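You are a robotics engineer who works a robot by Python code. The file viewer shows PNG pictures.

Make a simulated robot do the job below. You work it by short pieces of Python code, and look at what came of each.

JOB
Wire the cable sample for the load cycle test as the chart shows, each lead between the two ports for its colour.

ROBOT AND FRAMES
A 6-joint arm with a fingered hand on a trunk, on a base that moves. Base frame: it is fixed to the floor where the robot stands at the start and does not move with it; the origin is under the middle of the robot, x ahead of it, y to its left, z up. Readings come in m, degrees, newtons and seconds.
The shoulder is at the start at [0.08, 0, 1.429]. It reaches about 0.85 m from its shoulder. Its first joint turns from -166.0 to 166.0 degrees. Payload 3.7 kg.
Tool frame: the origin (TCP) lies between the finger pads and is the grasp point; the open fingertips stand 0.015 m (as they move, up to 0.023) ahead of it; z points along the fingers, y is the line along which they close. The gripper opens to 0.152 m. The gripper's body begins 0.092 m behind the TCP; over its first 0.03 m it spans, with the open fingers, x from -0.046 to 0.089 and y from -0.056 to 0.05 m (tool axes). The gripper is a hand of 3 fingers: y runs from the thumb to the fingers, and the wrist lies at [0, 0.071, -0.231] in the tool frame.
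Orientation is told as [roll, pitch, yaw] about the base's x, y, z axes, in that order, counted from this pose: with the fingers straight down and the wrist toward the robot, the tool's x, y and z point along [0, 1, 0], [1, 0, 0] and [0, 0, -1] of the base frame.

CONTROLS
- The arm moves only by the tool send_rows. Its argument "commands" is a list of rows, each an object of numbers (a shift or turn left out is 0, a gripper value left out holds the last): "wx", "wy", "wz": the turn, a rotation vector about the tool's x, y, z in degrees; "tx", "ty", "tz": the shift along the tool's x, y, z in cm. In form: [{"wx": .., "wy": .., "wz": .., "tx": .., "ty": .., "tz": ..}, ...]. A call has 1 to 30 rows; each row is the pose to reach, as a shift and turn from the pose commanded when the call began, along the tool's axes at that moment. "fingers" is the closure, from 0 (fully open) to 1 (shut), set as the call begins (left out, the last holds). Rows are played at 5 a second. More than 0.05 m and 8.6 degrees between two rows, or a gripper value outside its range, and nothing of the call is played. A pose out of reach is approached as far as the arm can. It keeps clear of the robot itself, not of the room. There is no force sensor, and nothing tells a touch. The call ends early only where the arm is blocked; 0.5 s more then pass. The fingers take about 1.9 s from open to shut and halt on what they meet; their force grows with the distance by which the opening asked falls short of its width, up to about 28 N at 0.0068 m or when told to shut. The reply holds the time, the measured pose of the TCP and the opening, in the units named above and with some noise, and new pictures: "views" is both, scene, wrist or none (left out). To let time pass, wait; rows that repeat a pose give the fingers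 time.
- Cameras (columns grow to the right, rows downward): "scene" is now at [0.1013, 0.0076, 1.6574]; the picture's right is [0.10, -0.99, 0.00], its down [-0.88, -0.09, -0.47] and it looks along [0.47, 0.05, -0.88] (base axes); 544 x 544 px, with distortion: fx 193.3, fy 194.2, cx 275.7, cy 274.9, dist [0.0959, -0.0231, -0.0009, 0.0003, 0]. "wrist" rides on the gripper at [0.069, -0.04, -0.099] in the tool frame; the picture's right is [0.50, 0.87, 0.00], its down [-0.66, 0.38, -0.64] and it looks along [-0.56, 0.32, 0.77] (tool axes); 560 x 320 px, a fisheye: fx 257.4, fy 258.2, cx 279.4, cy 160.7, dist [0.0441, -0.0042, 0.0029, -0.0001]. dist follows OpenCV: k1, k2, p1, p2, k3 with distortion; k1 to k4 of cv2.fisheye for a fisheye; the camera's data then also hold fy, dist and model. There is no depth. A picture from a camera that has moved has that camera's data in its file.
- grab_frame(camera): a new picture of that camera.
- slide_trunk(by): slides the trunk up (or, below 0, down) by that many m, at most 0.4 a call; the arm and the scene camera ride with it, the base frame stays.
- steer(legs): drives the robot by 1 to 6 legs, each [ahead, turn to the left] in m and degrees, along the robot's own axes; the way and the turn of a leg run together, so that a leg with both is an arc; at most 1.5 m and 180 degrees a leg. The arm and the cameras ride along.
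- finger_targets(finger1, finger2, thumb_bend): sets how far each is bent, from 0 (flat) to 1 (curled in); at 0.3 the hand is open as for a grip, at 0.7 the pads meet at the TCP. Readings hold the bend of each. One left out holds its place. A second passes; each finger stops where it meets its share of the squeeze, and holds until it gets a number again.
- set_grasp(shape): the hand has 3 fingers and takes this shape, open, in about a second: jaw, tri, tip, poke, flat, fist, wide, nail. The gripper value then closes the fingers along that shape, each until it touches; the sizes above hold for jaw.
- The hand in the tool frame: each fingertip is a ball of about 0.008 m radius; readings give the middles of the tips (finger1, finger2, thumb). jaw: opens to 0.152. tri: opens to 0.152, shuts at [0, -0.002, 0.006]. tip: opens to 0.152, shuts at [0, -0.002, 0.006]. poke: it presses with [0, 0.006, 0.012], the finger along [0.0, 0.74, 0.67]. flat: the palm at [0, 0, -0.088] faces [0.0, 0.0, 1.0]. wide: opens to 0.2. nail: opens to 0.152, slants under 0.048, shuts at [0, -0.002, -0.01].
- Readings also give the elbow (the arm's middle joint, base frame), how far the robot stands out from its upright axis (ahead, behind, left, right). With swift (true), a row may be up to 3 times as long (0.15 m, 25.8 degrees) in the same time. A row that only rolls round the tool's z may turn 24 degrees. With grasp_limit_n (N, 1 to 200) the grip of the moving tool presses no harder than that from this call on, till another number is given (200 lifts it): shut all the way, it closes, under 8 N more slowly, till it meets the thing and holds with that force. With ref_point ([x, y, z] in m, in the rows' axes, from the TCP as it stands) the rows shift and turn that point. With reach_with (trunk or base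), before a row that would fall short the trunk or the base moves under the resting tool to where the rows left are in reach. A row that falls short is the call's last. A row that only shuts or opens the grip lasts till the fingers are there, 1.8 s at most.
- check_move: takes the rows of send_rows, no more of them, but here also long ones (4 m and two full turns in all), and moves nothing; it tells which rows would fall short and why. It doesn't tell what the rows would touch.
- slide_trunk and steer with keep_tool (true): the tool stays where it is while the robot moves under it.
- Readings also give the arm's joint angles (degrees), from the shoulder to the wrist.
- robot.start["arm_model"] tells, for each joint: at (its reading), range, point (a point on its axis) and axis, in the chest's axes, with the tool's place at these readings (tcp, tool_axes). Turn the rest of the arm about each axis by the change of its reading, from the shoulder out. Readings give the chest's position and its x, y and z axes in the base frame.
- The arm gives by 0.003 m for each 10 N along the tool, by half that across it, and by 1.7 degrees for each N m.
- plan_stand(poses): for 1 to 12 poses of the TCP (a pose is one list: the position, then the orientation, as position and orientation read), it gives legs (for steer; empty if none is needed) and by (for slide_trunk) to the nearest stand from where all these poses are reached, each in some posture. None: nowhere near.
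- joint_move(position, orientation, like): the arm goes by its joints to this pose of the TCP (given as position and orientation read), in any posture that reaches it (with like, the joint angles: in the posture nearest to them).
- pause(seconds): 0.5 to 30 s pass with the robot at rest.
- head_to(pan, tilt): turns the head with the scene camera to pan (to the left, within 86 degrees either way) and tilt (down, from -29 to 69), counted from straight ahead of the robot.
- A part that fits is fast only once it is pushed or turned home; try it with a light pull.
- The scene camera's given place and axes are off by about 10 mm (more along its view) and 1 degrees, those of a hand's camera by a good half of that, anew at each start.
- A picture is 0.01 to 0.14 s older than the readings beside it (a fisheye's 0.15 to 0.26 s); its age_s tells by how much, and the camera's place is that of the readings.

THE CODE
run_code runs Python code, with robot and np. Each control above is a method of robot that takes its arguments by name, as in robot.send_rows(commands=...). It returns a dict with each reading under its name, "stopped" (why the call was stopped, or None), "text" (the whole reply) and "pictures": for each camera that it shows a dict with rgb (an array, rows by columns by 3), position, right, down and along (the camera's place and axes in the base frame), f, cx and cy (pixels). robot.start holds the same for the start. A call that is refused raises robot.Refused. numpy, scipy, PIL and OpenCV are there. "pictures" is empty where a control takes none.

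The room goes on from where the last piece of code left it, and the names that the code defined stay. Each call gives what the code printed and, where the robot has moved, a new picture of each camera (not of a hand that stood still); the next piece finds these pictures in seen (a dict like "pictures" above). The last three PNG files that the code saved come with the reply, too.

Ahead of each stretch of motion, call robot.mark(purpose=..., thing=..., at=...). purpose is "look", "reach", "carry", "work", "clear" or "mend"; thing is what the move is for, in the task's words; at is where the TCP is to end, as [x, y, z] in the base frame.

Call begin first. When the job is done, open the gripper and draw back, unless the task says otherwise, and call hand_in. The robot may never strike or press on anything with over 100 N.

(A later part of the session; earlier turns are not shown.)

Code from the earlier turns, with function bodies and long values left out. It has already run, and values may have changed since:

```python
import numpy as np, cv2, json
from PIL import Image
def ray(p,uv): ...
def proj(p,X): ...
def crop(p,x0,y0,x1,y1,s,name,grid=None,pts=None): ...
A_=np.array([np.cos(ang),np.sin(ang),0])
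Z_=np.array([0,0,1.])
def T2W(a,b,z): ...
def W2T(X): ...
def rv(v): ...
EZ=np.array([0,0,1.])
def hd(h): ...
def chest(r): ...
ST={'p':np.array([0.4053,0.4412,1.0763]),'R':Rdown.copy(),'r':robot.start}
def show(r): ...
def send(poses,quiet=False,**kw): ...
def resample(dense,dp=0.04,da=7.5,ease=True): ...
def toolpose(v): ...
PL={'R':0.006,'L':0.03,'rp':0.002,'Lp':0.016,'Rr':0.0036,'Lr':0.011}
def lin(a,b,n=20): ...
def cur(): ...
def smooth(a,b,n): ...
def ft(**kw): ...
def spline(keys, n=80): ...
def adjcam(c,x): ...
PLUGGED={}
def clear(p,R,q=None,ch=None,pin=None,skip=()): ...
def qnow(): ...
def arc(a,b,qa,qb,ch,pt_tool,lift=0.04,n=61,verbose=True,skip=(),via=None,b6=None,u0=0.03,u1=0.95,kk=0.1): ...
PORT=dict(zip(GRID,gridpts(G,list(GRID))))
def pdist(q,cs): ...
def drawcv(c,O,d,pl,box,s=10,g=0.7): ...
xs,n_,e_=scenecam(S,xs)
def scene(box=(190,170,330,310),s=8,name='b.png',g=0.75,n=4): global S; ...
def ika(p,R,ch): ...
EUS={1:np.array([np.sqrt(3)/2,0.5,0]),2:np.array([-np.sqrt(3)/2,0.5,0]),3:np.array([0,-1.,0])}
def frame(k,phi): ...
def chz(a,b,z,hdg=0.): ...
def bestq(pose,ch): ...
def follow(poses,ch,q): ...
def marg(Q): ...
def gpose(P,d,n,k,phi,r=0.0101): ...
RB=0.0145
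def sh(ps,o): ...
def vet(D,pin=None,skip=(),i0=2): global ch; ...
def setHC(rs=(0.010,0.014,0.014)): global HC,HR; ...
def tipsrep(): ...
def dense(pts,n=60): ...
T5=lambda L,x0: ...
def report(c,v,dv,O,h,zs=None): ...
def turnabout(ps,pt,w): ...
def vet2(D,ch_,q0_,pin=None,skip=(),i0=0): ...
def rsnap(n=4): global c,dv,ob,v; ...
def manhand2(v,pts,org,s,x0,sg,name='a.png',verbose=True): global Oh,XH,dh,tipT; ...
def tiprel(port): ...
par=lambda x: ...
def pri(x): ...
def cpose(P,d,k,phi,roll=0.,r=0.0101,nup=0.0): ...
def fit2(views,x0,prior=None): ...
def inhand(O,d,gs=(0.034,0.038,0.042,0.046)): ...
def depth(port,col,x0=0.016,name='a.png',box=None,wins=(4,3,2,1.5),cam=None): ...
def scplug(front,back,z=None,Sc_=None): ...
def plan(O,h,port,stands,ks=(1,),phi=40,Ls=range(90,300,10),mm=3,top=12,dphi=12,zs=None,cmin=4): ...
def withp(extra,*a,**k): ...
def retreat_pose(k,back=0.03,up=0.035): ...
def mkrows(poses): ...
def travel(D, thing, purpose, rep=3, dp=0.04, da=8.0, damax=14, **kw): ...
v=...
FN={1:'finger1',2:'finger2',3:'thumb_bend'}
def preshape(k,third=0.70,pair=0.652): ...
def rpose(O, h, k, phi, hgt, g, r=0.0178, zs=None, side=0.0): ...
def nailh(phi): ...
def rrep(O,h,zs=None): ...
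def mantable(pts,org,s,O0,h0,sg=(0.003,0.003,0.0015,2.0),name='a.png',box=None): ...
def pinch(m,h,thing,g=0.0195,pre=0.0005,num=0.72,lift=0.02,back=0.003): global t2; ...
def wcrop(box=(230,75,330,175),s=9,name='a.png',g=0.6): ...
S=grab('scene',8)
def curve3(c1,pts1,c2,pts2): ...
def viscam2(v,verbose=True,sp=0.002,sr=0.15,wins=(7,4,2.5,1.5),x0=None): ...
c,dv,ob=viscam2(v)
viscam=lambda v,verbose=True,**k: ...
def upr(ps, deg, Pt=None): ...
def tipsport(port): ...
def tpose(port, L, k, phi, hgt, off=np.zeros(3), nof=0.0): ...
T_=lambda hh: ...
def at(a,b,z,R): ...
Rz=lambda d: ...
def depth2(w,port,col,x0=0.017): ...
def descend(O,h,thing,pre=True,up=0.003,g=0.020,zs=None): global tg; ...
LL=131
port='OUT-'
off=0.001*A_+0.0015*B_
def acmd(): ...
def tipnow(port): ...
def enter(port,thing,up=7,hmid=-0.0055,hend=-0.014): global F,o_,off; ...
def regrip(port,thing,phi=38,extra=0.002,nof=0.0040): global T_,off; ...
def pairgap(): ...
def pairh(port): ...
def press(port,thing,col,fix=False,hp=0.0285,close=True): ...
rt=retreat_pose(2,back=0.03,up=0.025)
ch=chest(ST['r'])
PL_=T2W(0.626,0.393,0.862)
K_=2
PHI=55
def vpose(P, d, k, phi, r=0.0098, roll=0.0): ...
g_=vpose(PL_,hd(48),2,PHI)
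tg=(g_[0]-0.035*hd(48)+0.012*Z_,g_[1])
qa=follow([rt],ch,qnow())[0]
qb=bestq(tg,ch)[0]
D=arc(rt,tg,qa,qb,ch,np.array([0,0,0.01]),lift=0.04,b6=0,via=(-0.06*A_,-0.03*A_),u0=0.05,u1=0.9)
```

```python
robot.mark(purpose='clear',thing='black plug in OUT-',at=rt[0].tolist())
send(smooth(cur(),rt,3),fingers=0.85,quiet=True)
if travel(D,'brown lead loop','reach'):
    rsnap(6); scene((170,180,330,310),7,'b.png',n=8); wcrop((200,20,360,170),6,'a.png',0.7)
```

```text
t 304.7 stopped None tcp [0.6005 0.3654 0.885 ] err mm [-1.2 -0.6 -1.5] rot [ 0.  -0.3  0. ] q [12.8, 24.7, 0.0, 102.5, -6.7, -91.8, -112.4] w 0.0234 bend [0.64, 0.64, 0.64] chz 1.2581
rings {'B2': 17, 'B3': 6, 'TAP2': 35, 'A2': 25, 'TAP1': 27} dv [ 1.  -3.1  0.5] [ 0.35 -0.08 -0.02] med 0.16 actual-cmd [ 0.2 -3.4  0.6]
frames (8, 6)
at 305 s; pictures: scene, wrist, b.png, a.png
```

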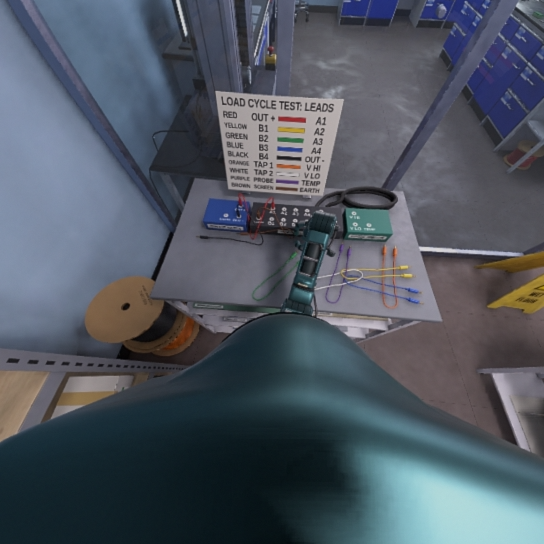

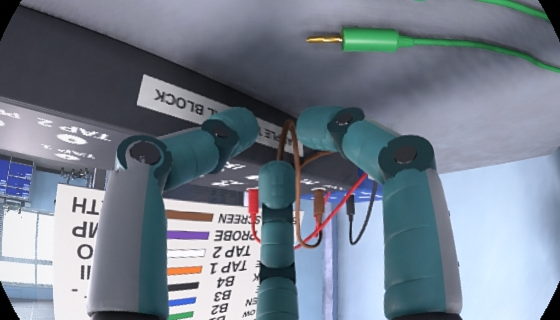

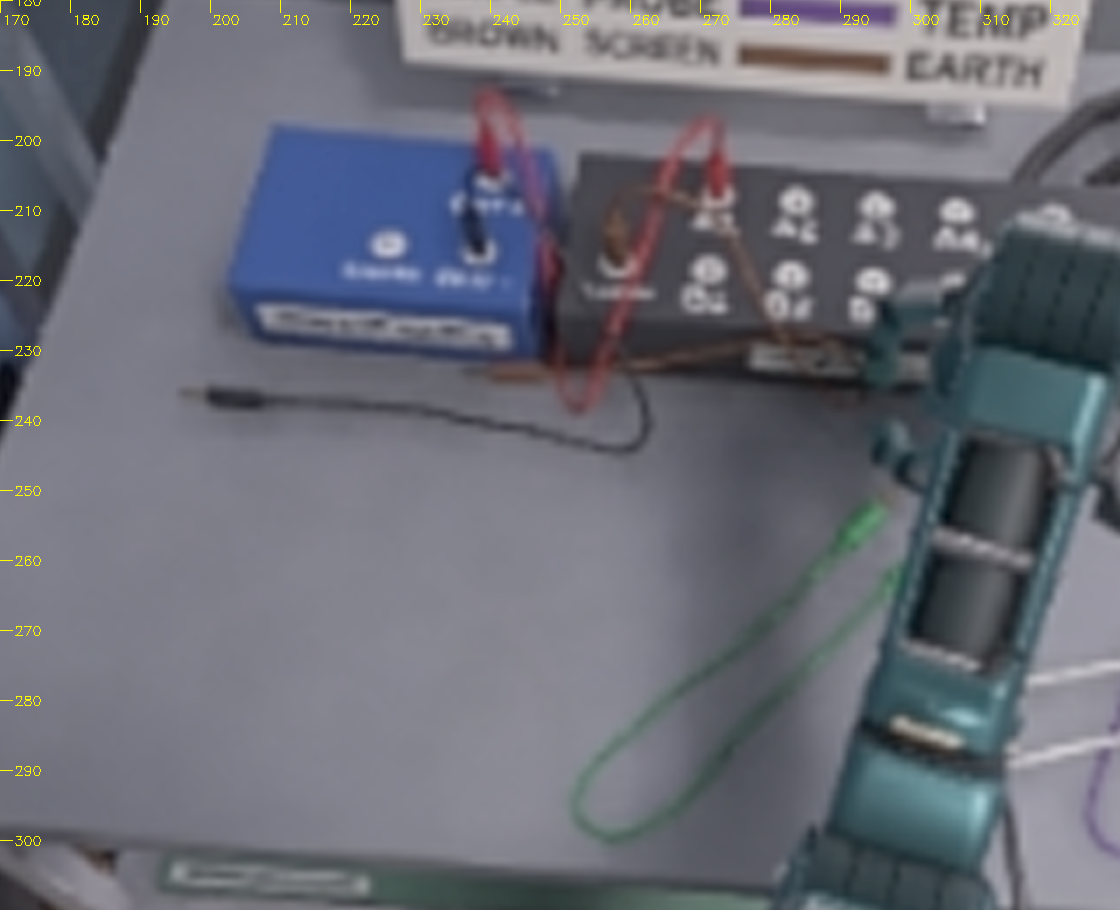

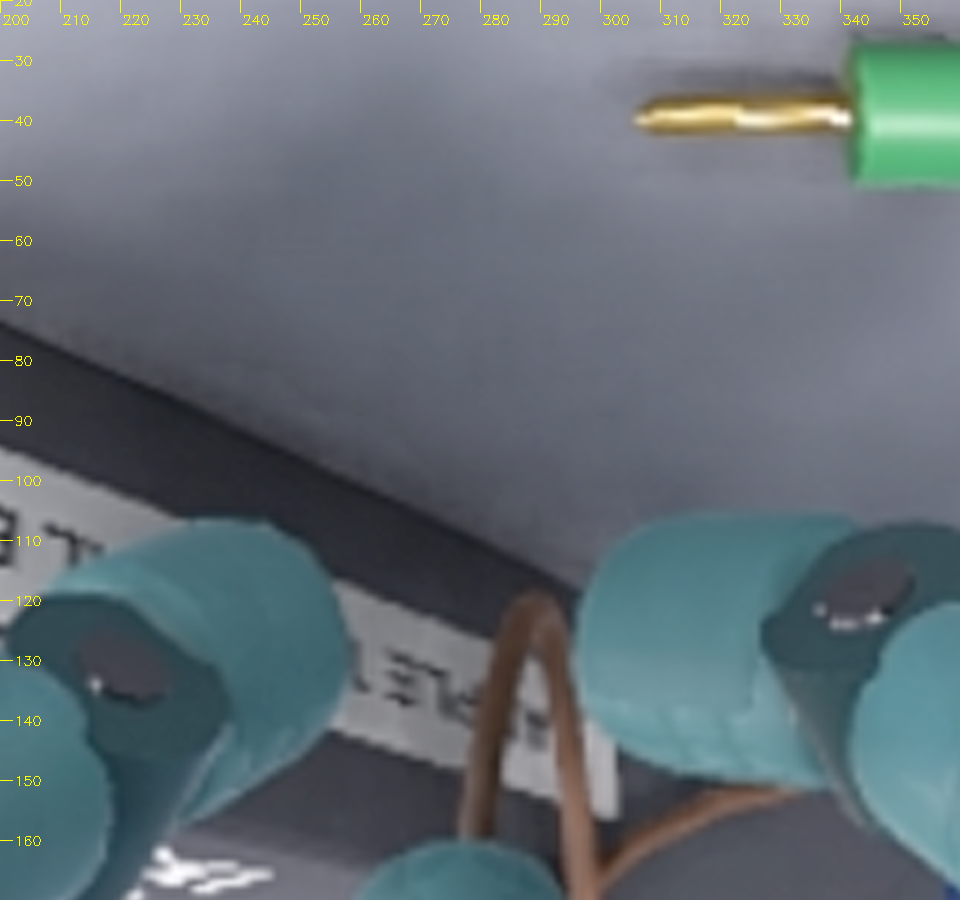

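```python
Sc=adjcam(S,xs); print(proj(Sc,np.array([PORT[k] for k in ('B1','B2','B3')])).round(1))
sB=[(286,235.5),(288.5,237.5),(290.5,237.9),(292.7,236.3),(293.3,233.8),(291.7,230.3),(288,228),(283,227.7),(276,229.3)]
cv_=curve3(c,[(288.5,121.5),(285,127),(282,138),(280,150),(279.3,159)],Sc,sB); print(cv_.round(4))
wcrop((255,105,325,205),9,'a.png',0.6); scene((275,218,305,248),25,'b.png',n=10,g=0.6)
```

```text
[[271.3 218.5]
 [283.  219.4]
 [294.7 220.2]]
[[0.6388 0.4159 0.8396 0.0453]
 [0.6233 0.3935 0.8551 0.1331]
 [0.6782 0.4534 0.8341 0.0959]
 [0.6698 0.4409 0.8508 0.095 ]
 [0.6617 0.4309 0.8626 0.0041]]
at 305 s; pictures: a.png, b.png
```

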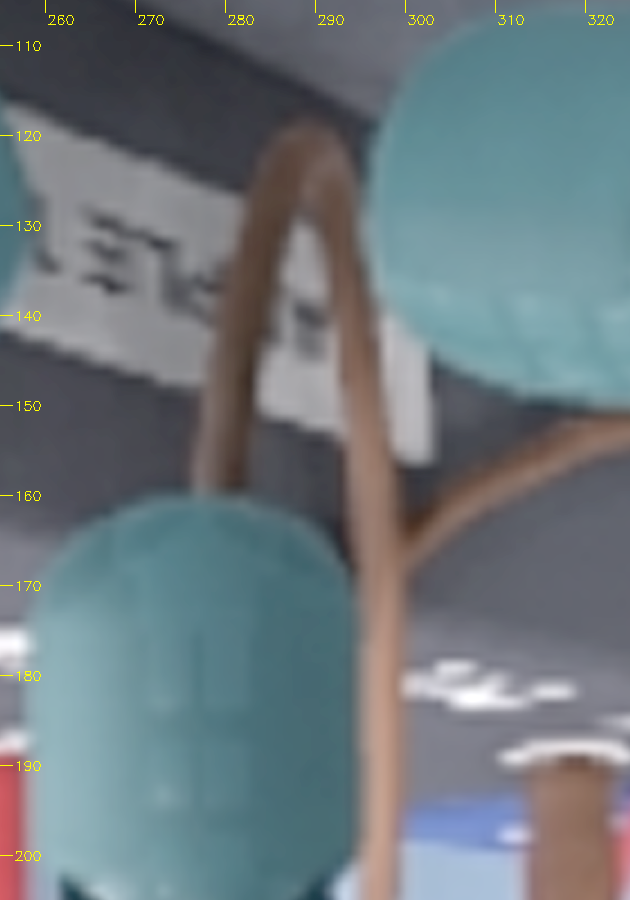

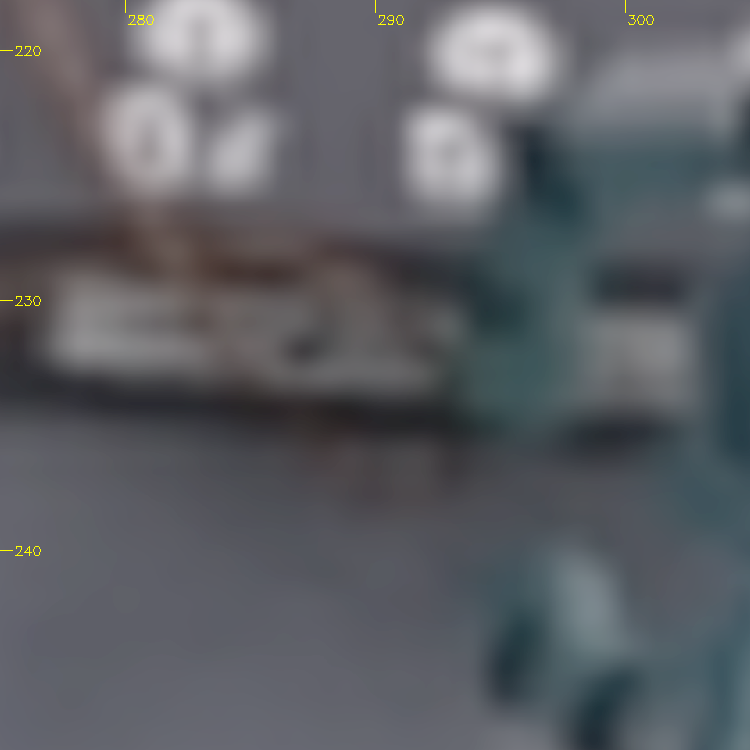

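```python
sB=[(290.5,237.9),(292.7,236.3),(293.3,233.8),(291.7,230.3),(290,228.9)]
for q in [(285,127),(282,138),(280,150),(279.3,159)]:
    r_=ray(c,np.array([q],float))[0]; r_/=np.linalg.norm(r_); ts=np.arange(0.14,0.20,0.005); X=c['position']+ts[:,None]*r_; uv=proj(Sc,X)
    print(q,[(round(t,3),(W2T(x)*1000).round().astype(int).tolist(),u.round(1).tolist()) for t,x,u in zip(ts.tolist(),X,uv) if abs(pdist(u,[np.array(sB,float)]))<1.2])
```

```text
(285, 127) [(0.165, [620, 390, 857], [292.8, 237.3]), (0.17, [623, 394, 855], [291.9, 237.0]), (0.175, [626, 397, 853], [291.1, 236.6])]
(282, 138) [(0.16, [620, 387, 865], [293.7, 236.1]), (0.165, [623, 391, 863], [292.9, 235.7]), (0.17, [627, 394, 862], [292.0, 235.3])]
(280, 150) [(0.16, [623, 388, 872], [293.7, 234.5]), (0.165, [626, 392, 871], [292.8, 234.0]), (0.17, [629, 395, 869], [292.0, 233.6])]
(279.3, 159) [(0.16, [624, 389, 878], [293.7, 233.4]), (0.165, [627, 392, 876], [292.8, 232.9]), (0.17, [631, 396, 875], [291.9, 232.4])]
at 305 s; pictures: none, as the robot has not moved
```

```python
PL_=T2W(0.6245,0.3905,0.867); PHI=51; off=acmd(); g_=sh(vpose(PL_,hd(48),2,PHI),off); setHC((0.019,0.046,0.019)); mid=(g_[0]-0.015*hd(48)+0.002*Z_,g_[1])
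D=spline([cur(),mid,g_]); m_,c_=vet(D)
if c_>=2:
    robot.mark(purpose='reach',thing='brown lead loop',at=g_[0].tolist()); ft(finger2=0.50)
    send(resample(D,dp=0.012,da=4)+[g_]*3); rsnap(6); wcrop((235,85,325,195),8,'a.png',0.6); scene((270,215,310,250),22,'b.png',n=8,g=0.6); print(proj(c,PL_))
```

```text
q end [  10.   25.    0.   99.   -6.  -87. -108.] margin 22.6 min|q6| 87.0 {'table': (36, 12, 64), 'box': (5, 14, 77), 'chart': (161, 8, 76), 'plugs': (104, 8, 78)}
t 305.7 stopped None tcp [0.6005 0.3656 0.8851] err mm [-1.2 -0.4 -1.4] rot [-0.1 -0.3  0. ] q [12.7, 24.7, 0.0, 102.5, -6.8, -91.8, -112.4] w 0.0196 bend [0.64, 0.5, 0.64] chz 1.2581
tips r,z [(0.0207, 0.0062), (0.0455, 0.0057), (0.0199, 0.0062)]
t 307.2 stopped None tcp [0.6225 0.3902 0.8758] err mm [-0.3 -2.1 -2.9] rot [0.2 0.1 0.2] q [10.4, 25.1, 0.0, 98.2, -5.3, -86.8, -108.0] w 0.0196 bend [0.64, 0.5, 0.64] chz 1.2581
too few ring points
frames (6, 6)
[[273.5587 136.3588]]
at 307 s; pictures: scene, wrist, a.png, b.png
```

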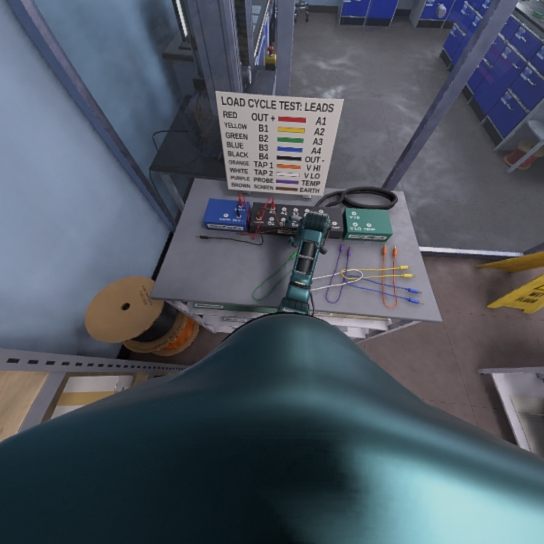

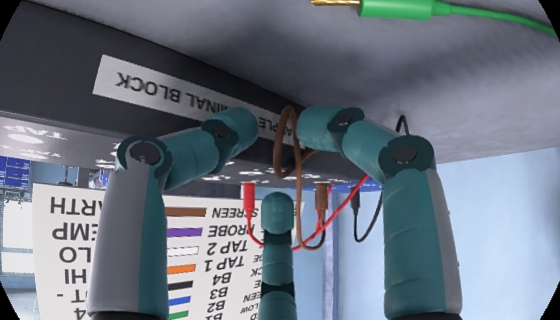

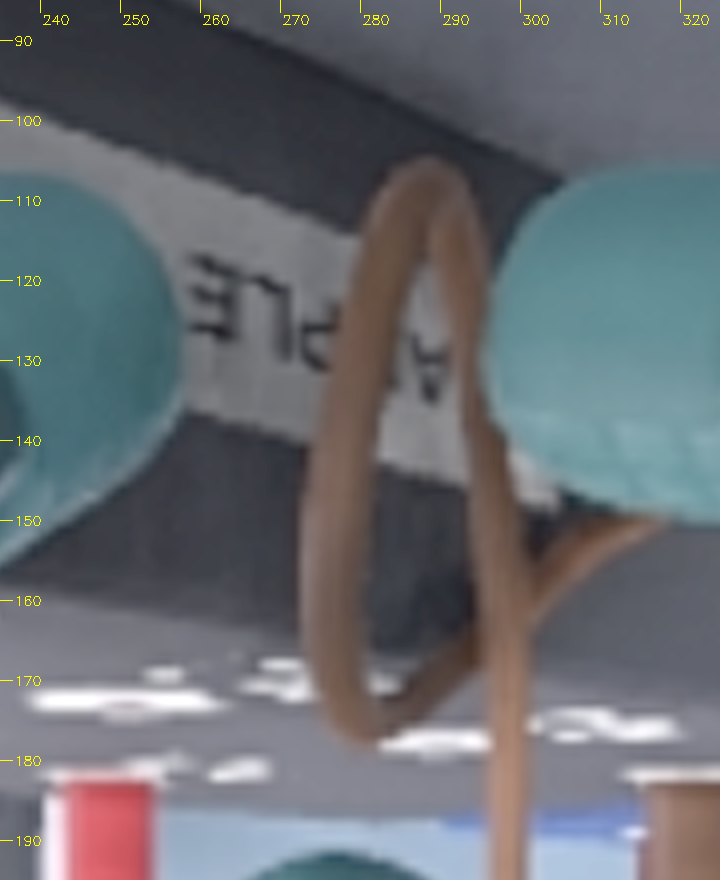

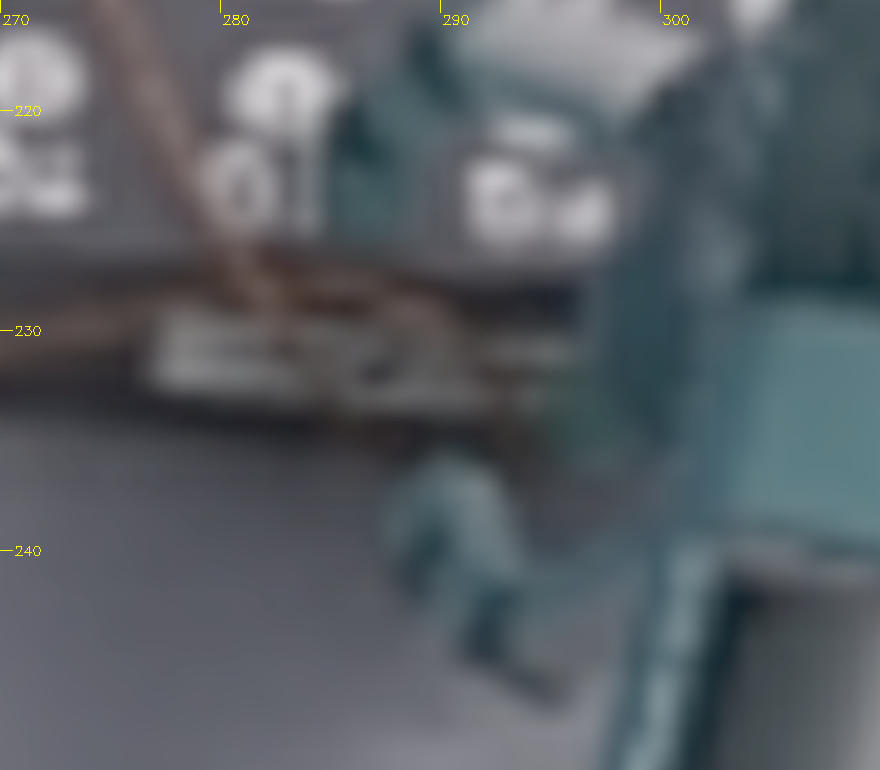

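```python
ft(finger1=0.703,thumb_bend=0.703); tipsrep(); rsnap(4); wcrop((235,85,325,195),8,'a.png',0.6)
```

```text
t 308.1 stopped None tcp [0.6222 0.3902 0.8757] err mm [-0.6 -2.1 -3. ] rot [0.2 0.1 0.2] q [10.4, 25.1, 0.0, 98.2, -5.3, -86.8, -108.0] w 0.0021 bend [0.68, 0.5, 0.7] chz 1.2581
tips r,z [(0.0119, 0.0071), (0.0465, 0.0058), (0.0086, 0.0065)]
tips [[10.2, 6.1, 7.1], [-40.4, 23.0, 5.8], [0.6, -8.6, 6.5]] gap 17.6
rings {'B4': 36} dv [ 0.8 -3.1 -0.4] [ 0.01 -0.01 -0.01] med 0.13 actual-cmd [ 0.8 -3.8 -0.3]
frames (4, 4)
at 308 s; pictures: scene, wrist, a.png
```

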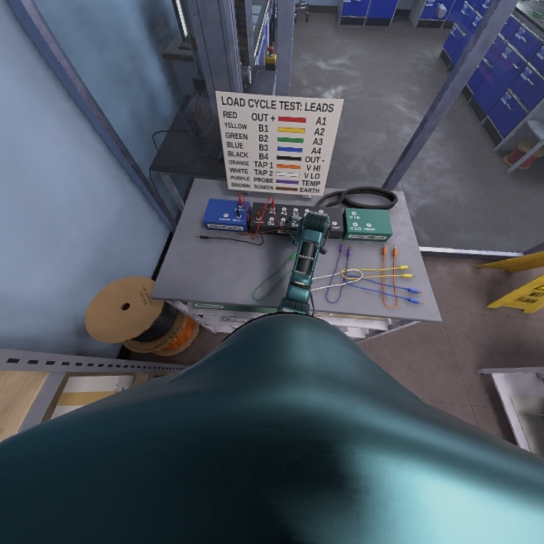

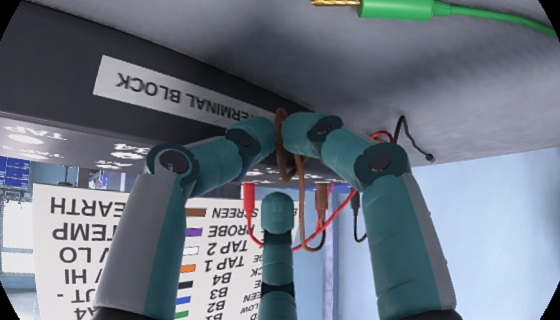

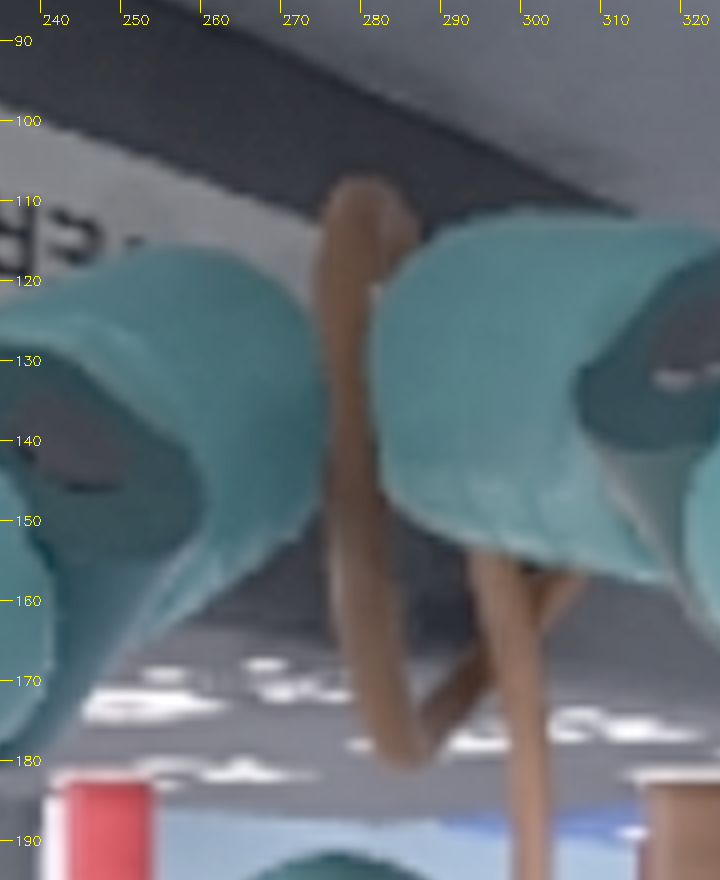

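```python
ptip=-0.006*EUS[2]+0.011*EZ; R_=cur()[1]; setHC((0.012,0.046,0.009))
W1=[cur(),at(0.605,0.385,0.925,Rz(5)@R_),at(0.588,0.415,0.995,Rz(20)@R_),at(0.568,0.475,1.035,Rz(42)@R_)]
D=spline(W1); m_,c_=vet(D); print([round(np.linalg.norm(p+R@ptip-PORT['SCREEN']-0.039*Z_),3) for p,R in D[::10]])
if m_>3 and travel(D,'brown lead, off the wall','carry',dp=0.016,da=6):
    tipsrep(); rsnap(4); scene((190,170,330,300),8,'b.png',n=6)
```

```text
q end [   9.   44.    0.  107.   21. -117. -132.] margin -1.5 min|q6| 87.0 {'table': (43, 0, 2), 'box': (12, 14, 2), 'chart': (163, 8, 2), 'plugs': (107, 8, 2)}
[np.float64(0.171), np.float64(0.176), np.float64(0.182), np.float64(0.183), np.float64(0.184), np.float64(0.186), np.float64(0.188), np.float64(0.189)]
at 308 s; pictures: none, as the robot has not moved
```

```python
k1=at(0.600,0.388,0.915,Rz(5)@R_); k2=at(0.585,0.44,0.945,Rz(25)@R_); D=spline([cur(),k1,k2]); m_,c_=vet(D)
ch2=(ch[0]+0.08*Z_,ch[1]); k3=(k2[0]+0.08*Z_,k2[1]); D2=lin(k3,at(0.566,0.478,1.035,Rz(42)@R_)); Q=vet2(D2,ch2,follow(D,ch,qnow())[-1])
if m_>3 and marg(Q)>3 and travel(D,'brown lead, off the wall','carry',dp=0.016,da=6,rep=1):
    r=robot.slide_trunk(by=0.08); ST['r']=r; ST['p']=ST['p']+0.08*Z_; show(r)
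    travel(D2,'brown lead, off the wall','carry',dp=0.016,da=6)
    tipsrep(); rsnap(4); scene((190,170,330,300),8,'b.png',n=6)
```

```text
q end [  11.   31.    0.  107.   10. -103. -126.] margin 12.5 min|q6| 87.0 {'table': (41, 0, 2), 'box': (11, 14, 2), 'chart': (163, 8, 2), 'plugs': (107, 8, 2)}
q end [   8.   34.    0.  105.   19. -105. -136.] margin 9.8 {'table': (182, 22, 0), 'box': (154, 12, 0), 'chart': (203, 16, 0), 'plugs': (171, 12, 6)}
t 310.3 stopped None tcp [0.5835 0.4373 0.9557] err mm [-0.9 -0.5 -1.6] rot [-0.1 -0.1  0.2] q [10.8, 31.3, 0.0, 107.2, 10.2, -102.2, -126.8] w 0.0021 bend [0.68, 0.5, 0.7] chz 1.2582
t 311.9 stopped None tcp [0.5848 0.4369 1.0368] err mm [ 0.4 -1.  -0.5] rot [-0.1 -0.1  0.2] q [10.9, 31.2, 0.0, 107.1, 10.2, -102.2, -126.7] w 0.0017 bend [0.69, 0.5, 0.7] chz 1.3391
t 313.5 stopped None tcp [0.5646 0.473  1.0469] err mm [-1.4 -2.7 -0.4] rot [ 0.2 -0.1 -0.1] q [8.8, 33.8, 0.0, 104.9, 19.2, -104.9, -136.1] w 0.0012 bend [0.69, 0.5, 0.7] chz 1.3391
tips [[7.7, 5.3, 7.5], [-40.4, 23.0, 5.8], [0.6, -8.6, 6.5]] gap 15.6
rings {'SCREEN': 27, 'OUT-': 27, 'EARTH': 20, 'OUT+': 15} dv [ 1.3 -4.7  0.8] [-0.03  0.04  0.31] med 0.11 actual-cmd [ 1.3 -6.9  1.5]
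frames (9, 3)
at 314 s; pictures: scene, wrist, b.png
```

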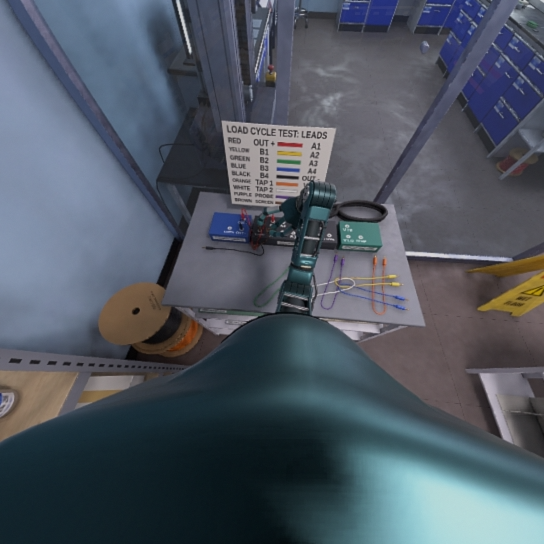

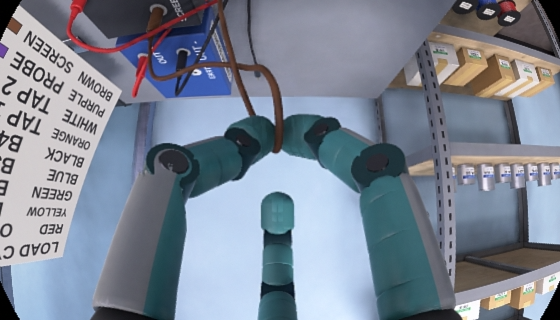

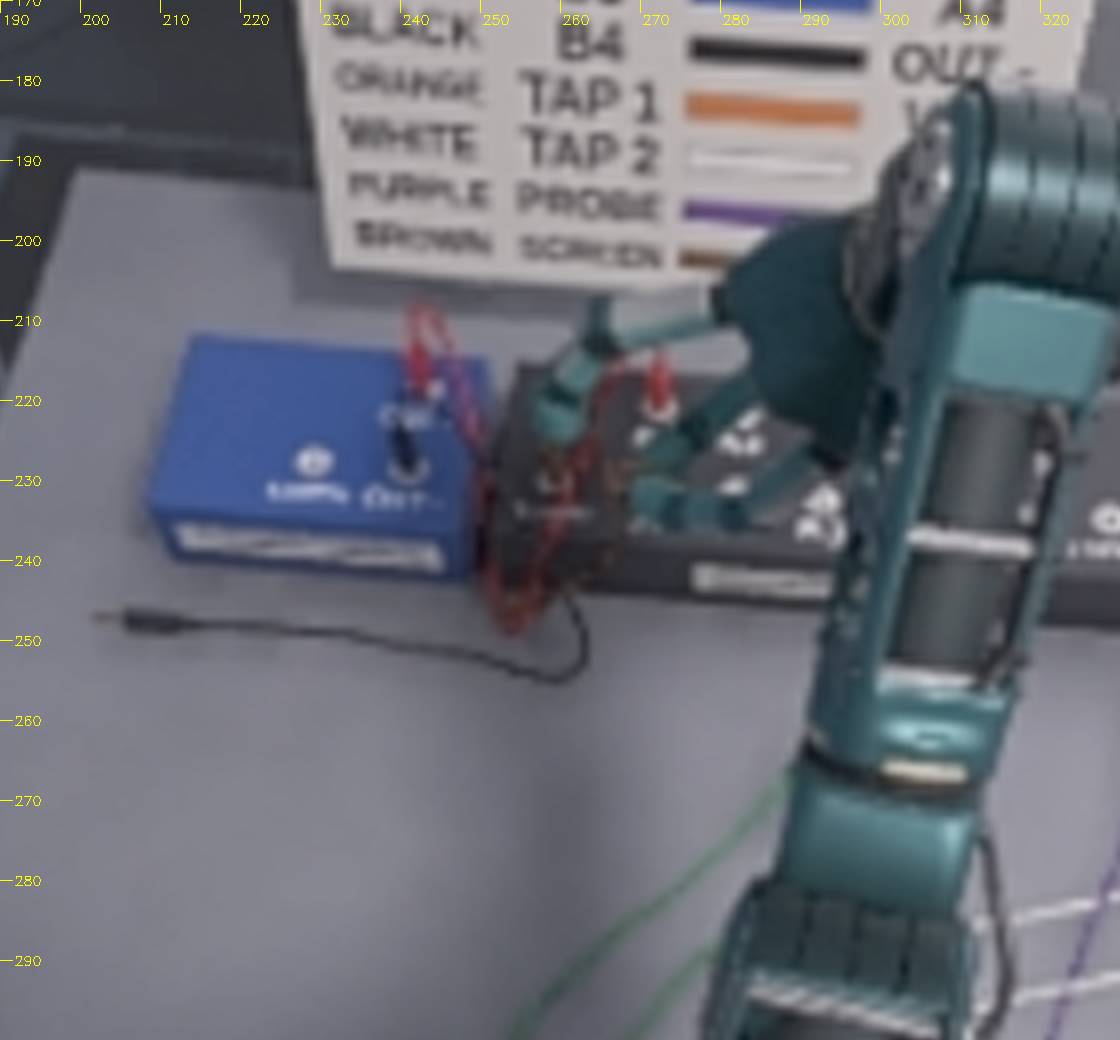

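```python
rsnap(8); wcrop((130,0,320,170),6,'a.png',0.6); scene((240,222,280,262),24,'b.png',n=12,g=0.55)
```

```text
rings {'SCREEN': 27, 'OUT-': 27, 'EARTH': 20, 'OUT+': 15} dv [ 1.3 -4.6  0.8] [-0.03  0.04  0.3 ] med 0.1 actual-cmd [ 1.4 -6.9  1.4]
frames (13, 6)
at 314 s; pictures: a.png, b.png
```

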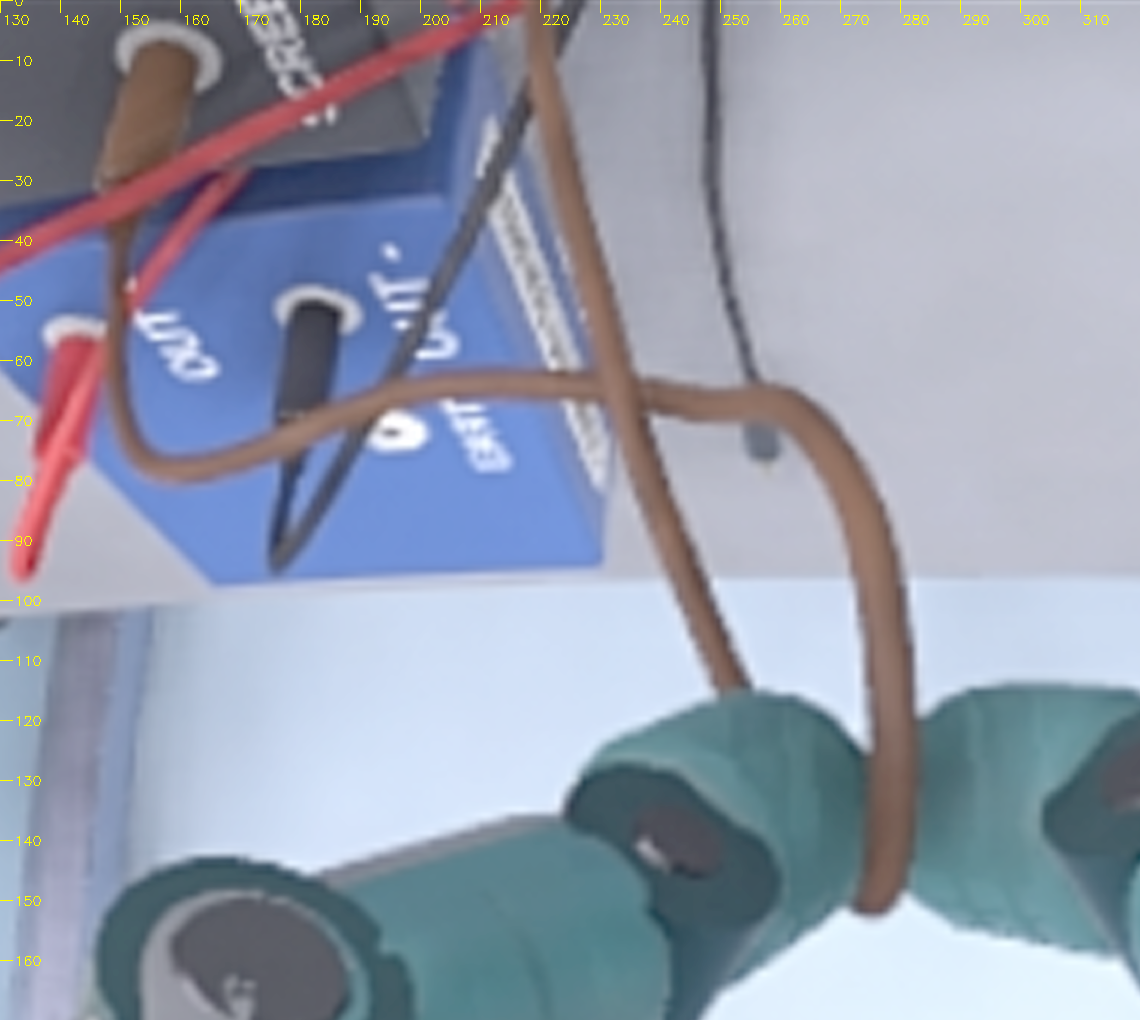

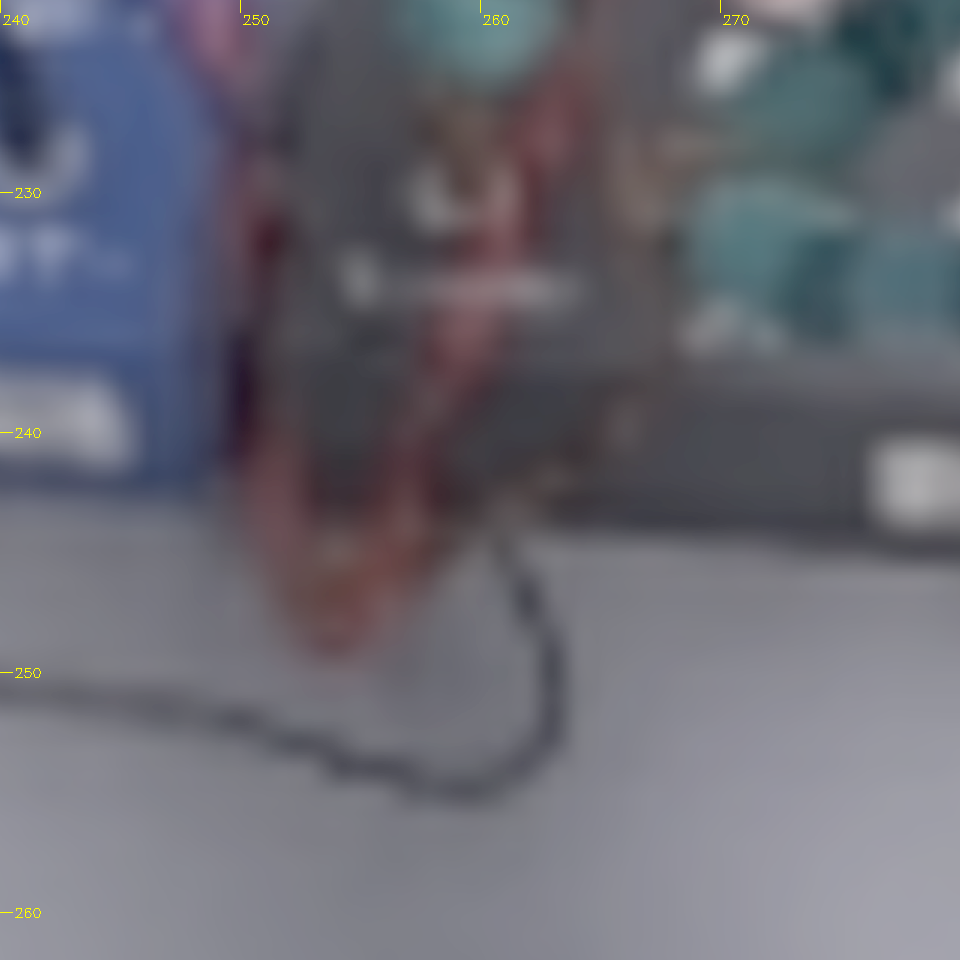

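```python
Sc=adjcam(S,xs)
for q in [(251,112),(240,85),(230,50),(221,5),(278,110),(258,66),(210,64),(158,78)]:
    r_=ray(c,np.array([q],float))[0]; r_/=np.linalg.norm(r_); ts=np.arange(0.12,0.30,0.03); X=c['position']+ts[:,None]*r_; uv=proj(Sc,X)
    print(q,[((W2T(x)*1000).round().astype(int).tolist(),u.round().astype(int).tolist()) for x,u in zip(X,uv)])
I=S['rgb'].astype(float); Fb=(I[...,0]-I[...,2]); Fr_=I[...,0]-I[...,1]; o=np.dstack([np.clip(Fr_*4+60,0,255),np.clip((I[...,1]-I[...,2])*14+130,0,255),I.mean(2)*1.3]).clip(0,255).astype(np.uint8)
Image.fromarray(crop({'rgb':o},240,210,285,262,18,None,5)).save('a.png')
```

```text
(251, 112) [([580, 458, 1028], [276, 229]), ([583, 486, 1018], [269, 229]), ([586, 514, 1007], [261, 230]), ([589, 541, 996], [254, 231]), ([592, 569, 985], [248, 231]), ([595, 597, 974], [241, 232])]
(240, 85) [([585, 452, 1017], [278, 230]), ([589, 479, 1004], [271, 231]), ([593, 505, 990], [264, 232]), ([598, 531, 976], [258, 233]), ([602, 558, 963], [251, 233]), ([606, 584, 949], [245, 234])]
(230, 50) [([589, 443, 1004], [280, 232]), ([594, 468, 987], [274, 233]), ([599, 492, 970], [268, 234]), ([605, 516, 953], [262, 235]), ([610, 540, 936], [257, 236]), ([616, 564, 919], [251, 237])]
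(221, 5) [([592, 430, 989], [283, 234]), ([598, 451, 968], [278, 236]), ([604, 472, 947], [273, 237]), ([610, 492, 927], [268, 239]), ([616, 513, 906], [264, 240]), ([623, 534, 885], [259, 242])]
(278, 110) [([567, 458, 1027], [276, 232]), ([567, 486, 1016], [268, 233]), ([567, 514, 1005], [261, 234]), ([567, 542, 994], [254, 236]), ([567, 570, 983], [247, 237]), ([567, 598, 972], [240, 238])]
(258, 66) [([576, 449, 1009], [278, 233]), ([579, 474, 994], [272, 235]), ([581, 500, 978], [265, 236]), ([583, 526, 963], [259, 238]), ([585, 551, 947], [253, 239]), ([588, 577, 931], [247, 241])]
(210, 64) [([598, 445, 1010], [280, 229]), ([605, 470, 994], [274, 229]), ([613, 494, 979], [267, 230]), ([620, 519, 964], [262, 230]), ([628, 543, 948], [256, 231]), ([636, 568, 933], [251, 231])]
(158, 78) [([620, 440, 1018], [282, 223]), ([633, 464, 1005], [276, 222]), ([646, 487, 991], [270, 221]), ([659, 511, 978], [265, 221]), ([672, 534, 964], [260, 220]), ([685, 558, 951], [255, 219])]
at 314 s; pictures: a.png
```

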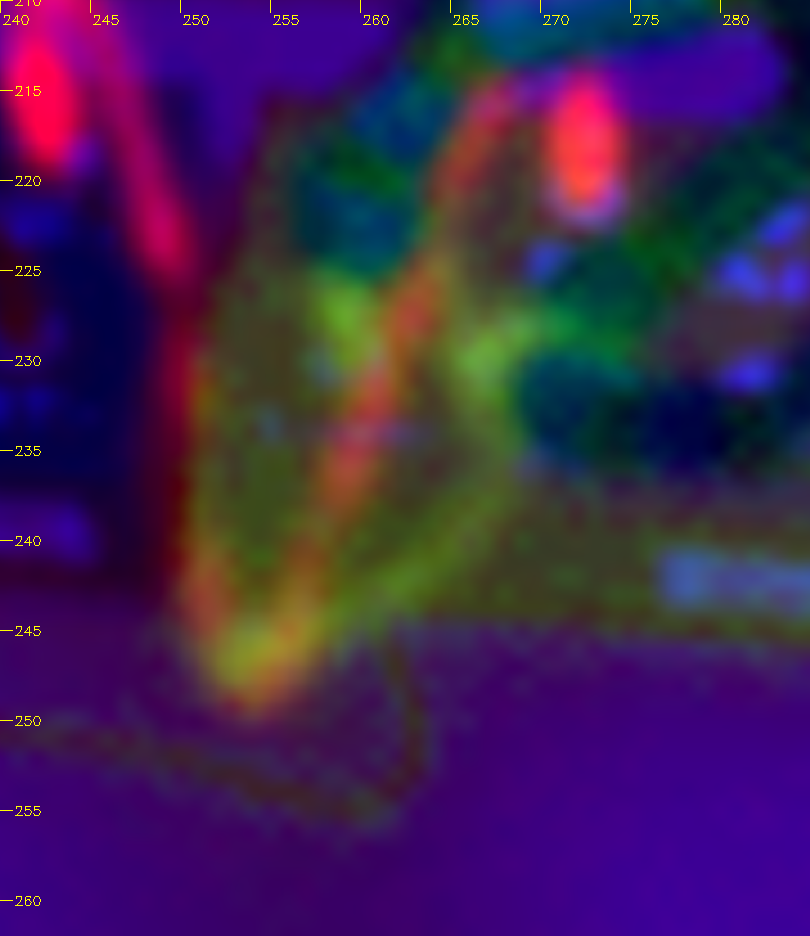

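```python
off=acmd(); tg=sh(at(0.625,0.45,1.088,Rz(30)@R_),off); D=lin(cur(),tg); m_,c_=vet(D); print(np.linalg.norm(tg[0]+off+tg[1]@ptip-PORT['SCREEN']-0.039*Z_))
if m_>2 and travel(D,'brown lead, off the wall','carry',dp=0.012,da=5):
    tipsrep(); rsnap(4); scene((230,200,300,270),14,'b.png',n=8,g=0.6); wcrop((100,0,320,170),5,'a.png',0.6)
```

```text
q end [   8.   44.    0.   97.   12. -105. -128.] margin 9.5 min|q6| 105.0 {'table': (195, 22, 2), 'box': (173, 12, 2), 'chart': (160, 16, 19), 'plugs': (173, 12, 2)}
0.21106379826044921
t 315.8 stopped None tcp [0.6221 0.4526 1.0986] err mm [-1.1 -2.  -0.3] rot [0.  0.1 0.2] q [8.7, 43.9, 0.0, 97.4, 12.2, -105.6, -128.0] w 0.0002 bend [0.69, 0.5, 0.7] chz 1.3391
tips [[8.2, 4.1, 6.8], [-40.4, 23.0, 5.8], [0.6, -8.6, 6.5]] gap 14.8
rings {'OUT-': 19, 'OUT+': 15} dv [ 0.1 -1.6 -0.8] [-0.05  0.02 -0.01] med 0.11 actual-cmd [ 0.7 -3.9  0.2]
frames (4, 4)
at 316 s; pictures: scene, wrist, b.png, a.png
```

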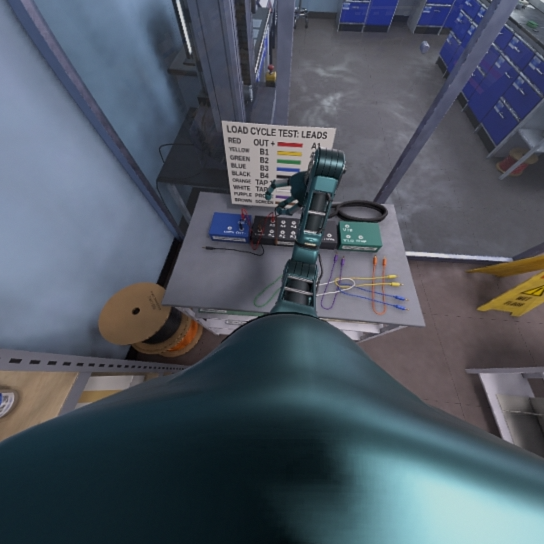

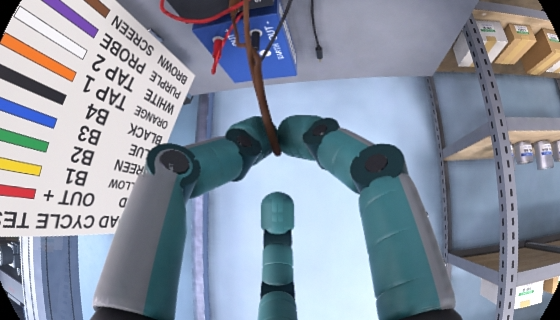

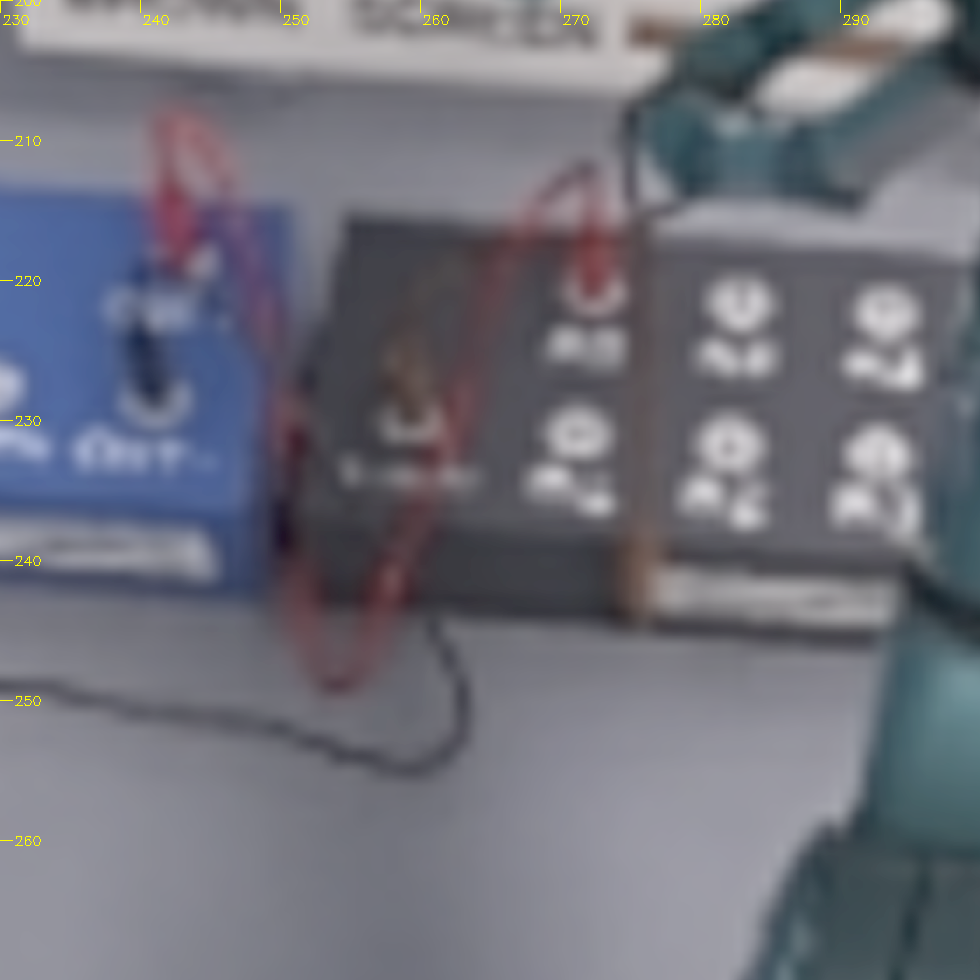

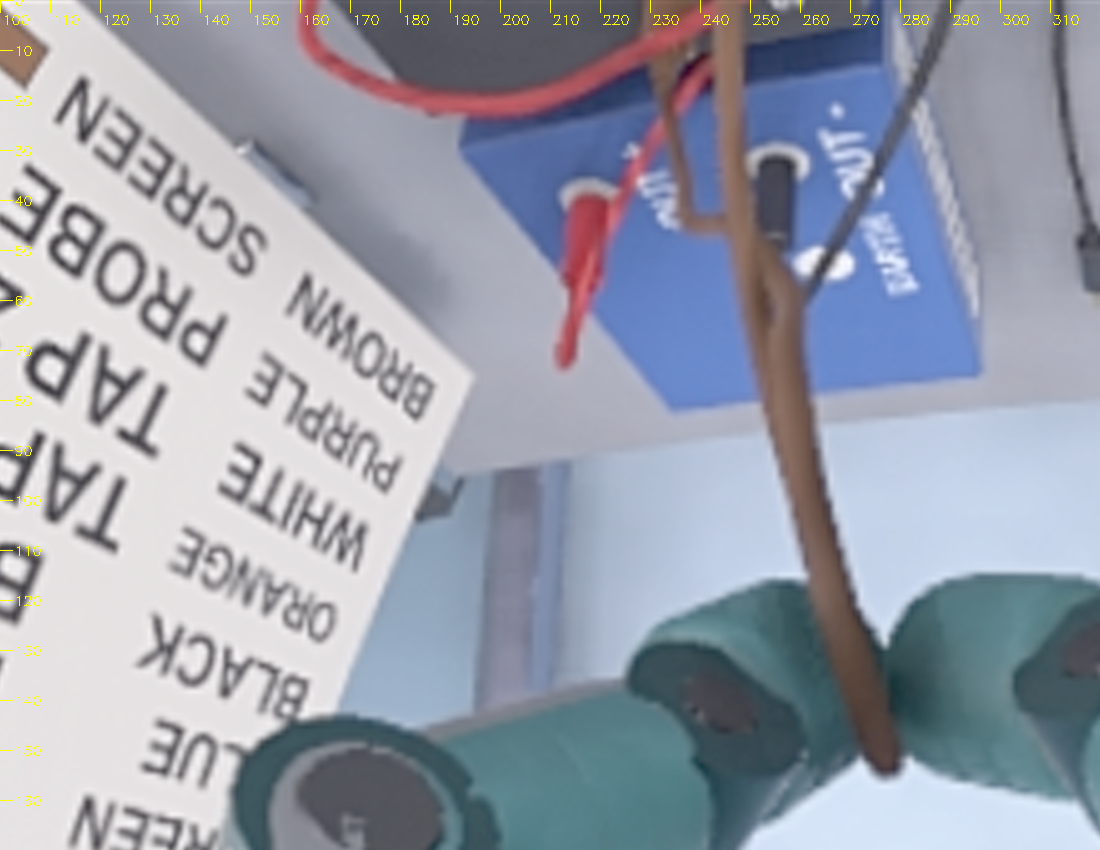

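```python
setHC((0.012,0.009,0.013))
def inscheck(port,k,L,c_,phi=48):
    ps=[gpose(PORT[port]+hh*Z_,-Z_,hd(L),k,ph,RB) for hh,ph in ((0.05,phi),(0.03,phi),(0.026,phi-7))]+[tpose(port,L,k,38,0.048),tpose(port,L,k,38,0.03)]
    q,m=bestq(ps[0],c_)
    best=-99
    for q in ika(*ps[0],c_):
        Q=follow(ps,c_,q)
        if Q is not None and marg(Q)>best: best=marg(Q); qq=Q
    return (round(best),qq[0].round().astype(int).tolist(),int(qq[-2][6])) if best>-99 else None
for z in (1.2,1.26,1.3,1.34):
    print(z,[(L,inscheck('EARTH',2,L,chz(0.011,0.419,z))) for L in (135,140,145,150,160,170,180)])
```

```text
1.2 [(135, (6, [-42, 52, 0, 53, -61, -59, -161], -165)), (140, (-1, [-41, 48, 0, 62, -55, -57, -169], -173)), (145, (-5, [-40, 44, 0, 69, 131, 55, 4], 0)), (150, (-5, [-39, 41, 0, 75, 139, 53, -4], -7)), (160, (9, [-36, 37, 0, 84, -26, -51, 161], 159)), (170, (26, [-32, 34, 0, 90, -8, -50, 145], 146)), (180, (39, [-27, 32, 0, 94, 10, -52, 130], 133))]
1.26 [(135, (16, [-42, 52, 0, 41, -68, -54, -147], -155)), (140, (7, [-41, 46, 0, 52, -62, -51, -157], -164)), (145, (3, [-40, 42, 0, 60, 125, 48, 15], 7)), (150, (4, [-39, 39, 0, 67, 132, 45, 6], 0)), (160, (3, [-36, 34, 0, 76, 149, 41, -12], -16)), (170, (24, [-32, 30, 0, 83, -10, -39, 147], 146)), (180, (41, [-27, 28, 0, 87, 12, -41, 127], 130))]
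1.3 [(135, None), (140, (16, [-41, 47, 0, 41, -70, -47, -145], -156)), (145, (8, [-40, 42, 0, 51, 117, 44, 25], 14)), (150, (10, [-39, 38, 0, 59, 125, 40, 16], 5)), (160, (5, [-36, 32, 0, 70, 144, 35, -5], -13)), (170, (20, [-32, 28, 0, 77, -12, -32, 150], 146)), (180, (44, [-27, 26, 0, 80, 14, -34, 124], 128))]
1.34 [(135, None), (140, None), (145, (17, [-40, 44, 0, 38, -74, -40, -140], -155)), (150, (17, [-39, 39, 0, 48, 114, 36, 29], 14)), (160, (9, [-36, 32, 0, 61, 134, 28, 6], -8)), (170, (14, [-32, 28, 0, 69, -16, -24, 154], 147)), (180, (47, [-27, 26, 0, 73, 18, -26, 119], 124))]
at 316 s; pictures: none, as the robot has not moved
```

```python
W1=[cur()]+[sh(x_,off) for x_ in (at(0.568,0.465,1.070,Rz(35)@R_),at(0.545,0.515,1.058,Rz(42)@R_),at(0.530,0.49,1.00,Rz(42)@R_),at(0.530,0.44,0.94,Rz(42)@R_),at(0.545,0.41,0.895,Rz(42)@R_))]
D=spline(W1); m_,c_=vet(D); print([round(float(np.linalg.norm(p+off+R@ptip-PORT['SCREEN']-0.039*Z_)),3) for p,R in D[::8]])
if m_>2 and travel(D,'brown lead second plug, laid in the open','carry',dp=0.014,da=5):
    tipsrep(); rsnap(4); scene((200,200,330,310),8,'b.png',n=6)
```

```text
q end [  17.   21.    0.   92.   23.  -84. -152.] margin 3.6 min|q6| 84.0 {'table': (65, 12, 79), 'box': (68, 16, 79), 'chart': (167, 16, 2), 'plugs': (163, 14, 51)}
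[0.211, 0.217, 0.218, 0.214, 0.212, 0.202, 0.195, 0.195, 0.197, 0.197]
t 321.6 stopped None tcp [0.5429 0.4127 0.9045] err mm [-0.7 -1.9 -1.4] rot [ 0.1 -0.1  0. ] q [17.6, 21.2, 0.0, 92.3, 23.2, -84.0, -152.1] w 0.0001 bend [0.7, 0.5, 0.7] chz 1.3391
tips [[7.2, 4.5, 6.4], [-40.4, 23.0, 5.8], [0.6, -8.6, 6.5]] gap 14.7
rings {'SCREEN': 17, 'B1': 34, 'B2': 36, 'B3': 36, 'A1': 14, 'A2': 35} dv [ 2.2 -3.4  2.8] [0.24 0.09 0.03] med 0.14 actual-cmd [ 1.4 -7.3  0.4]
frames (4, 4)
at 322 s; pictures: scene, wrist, b.png
```

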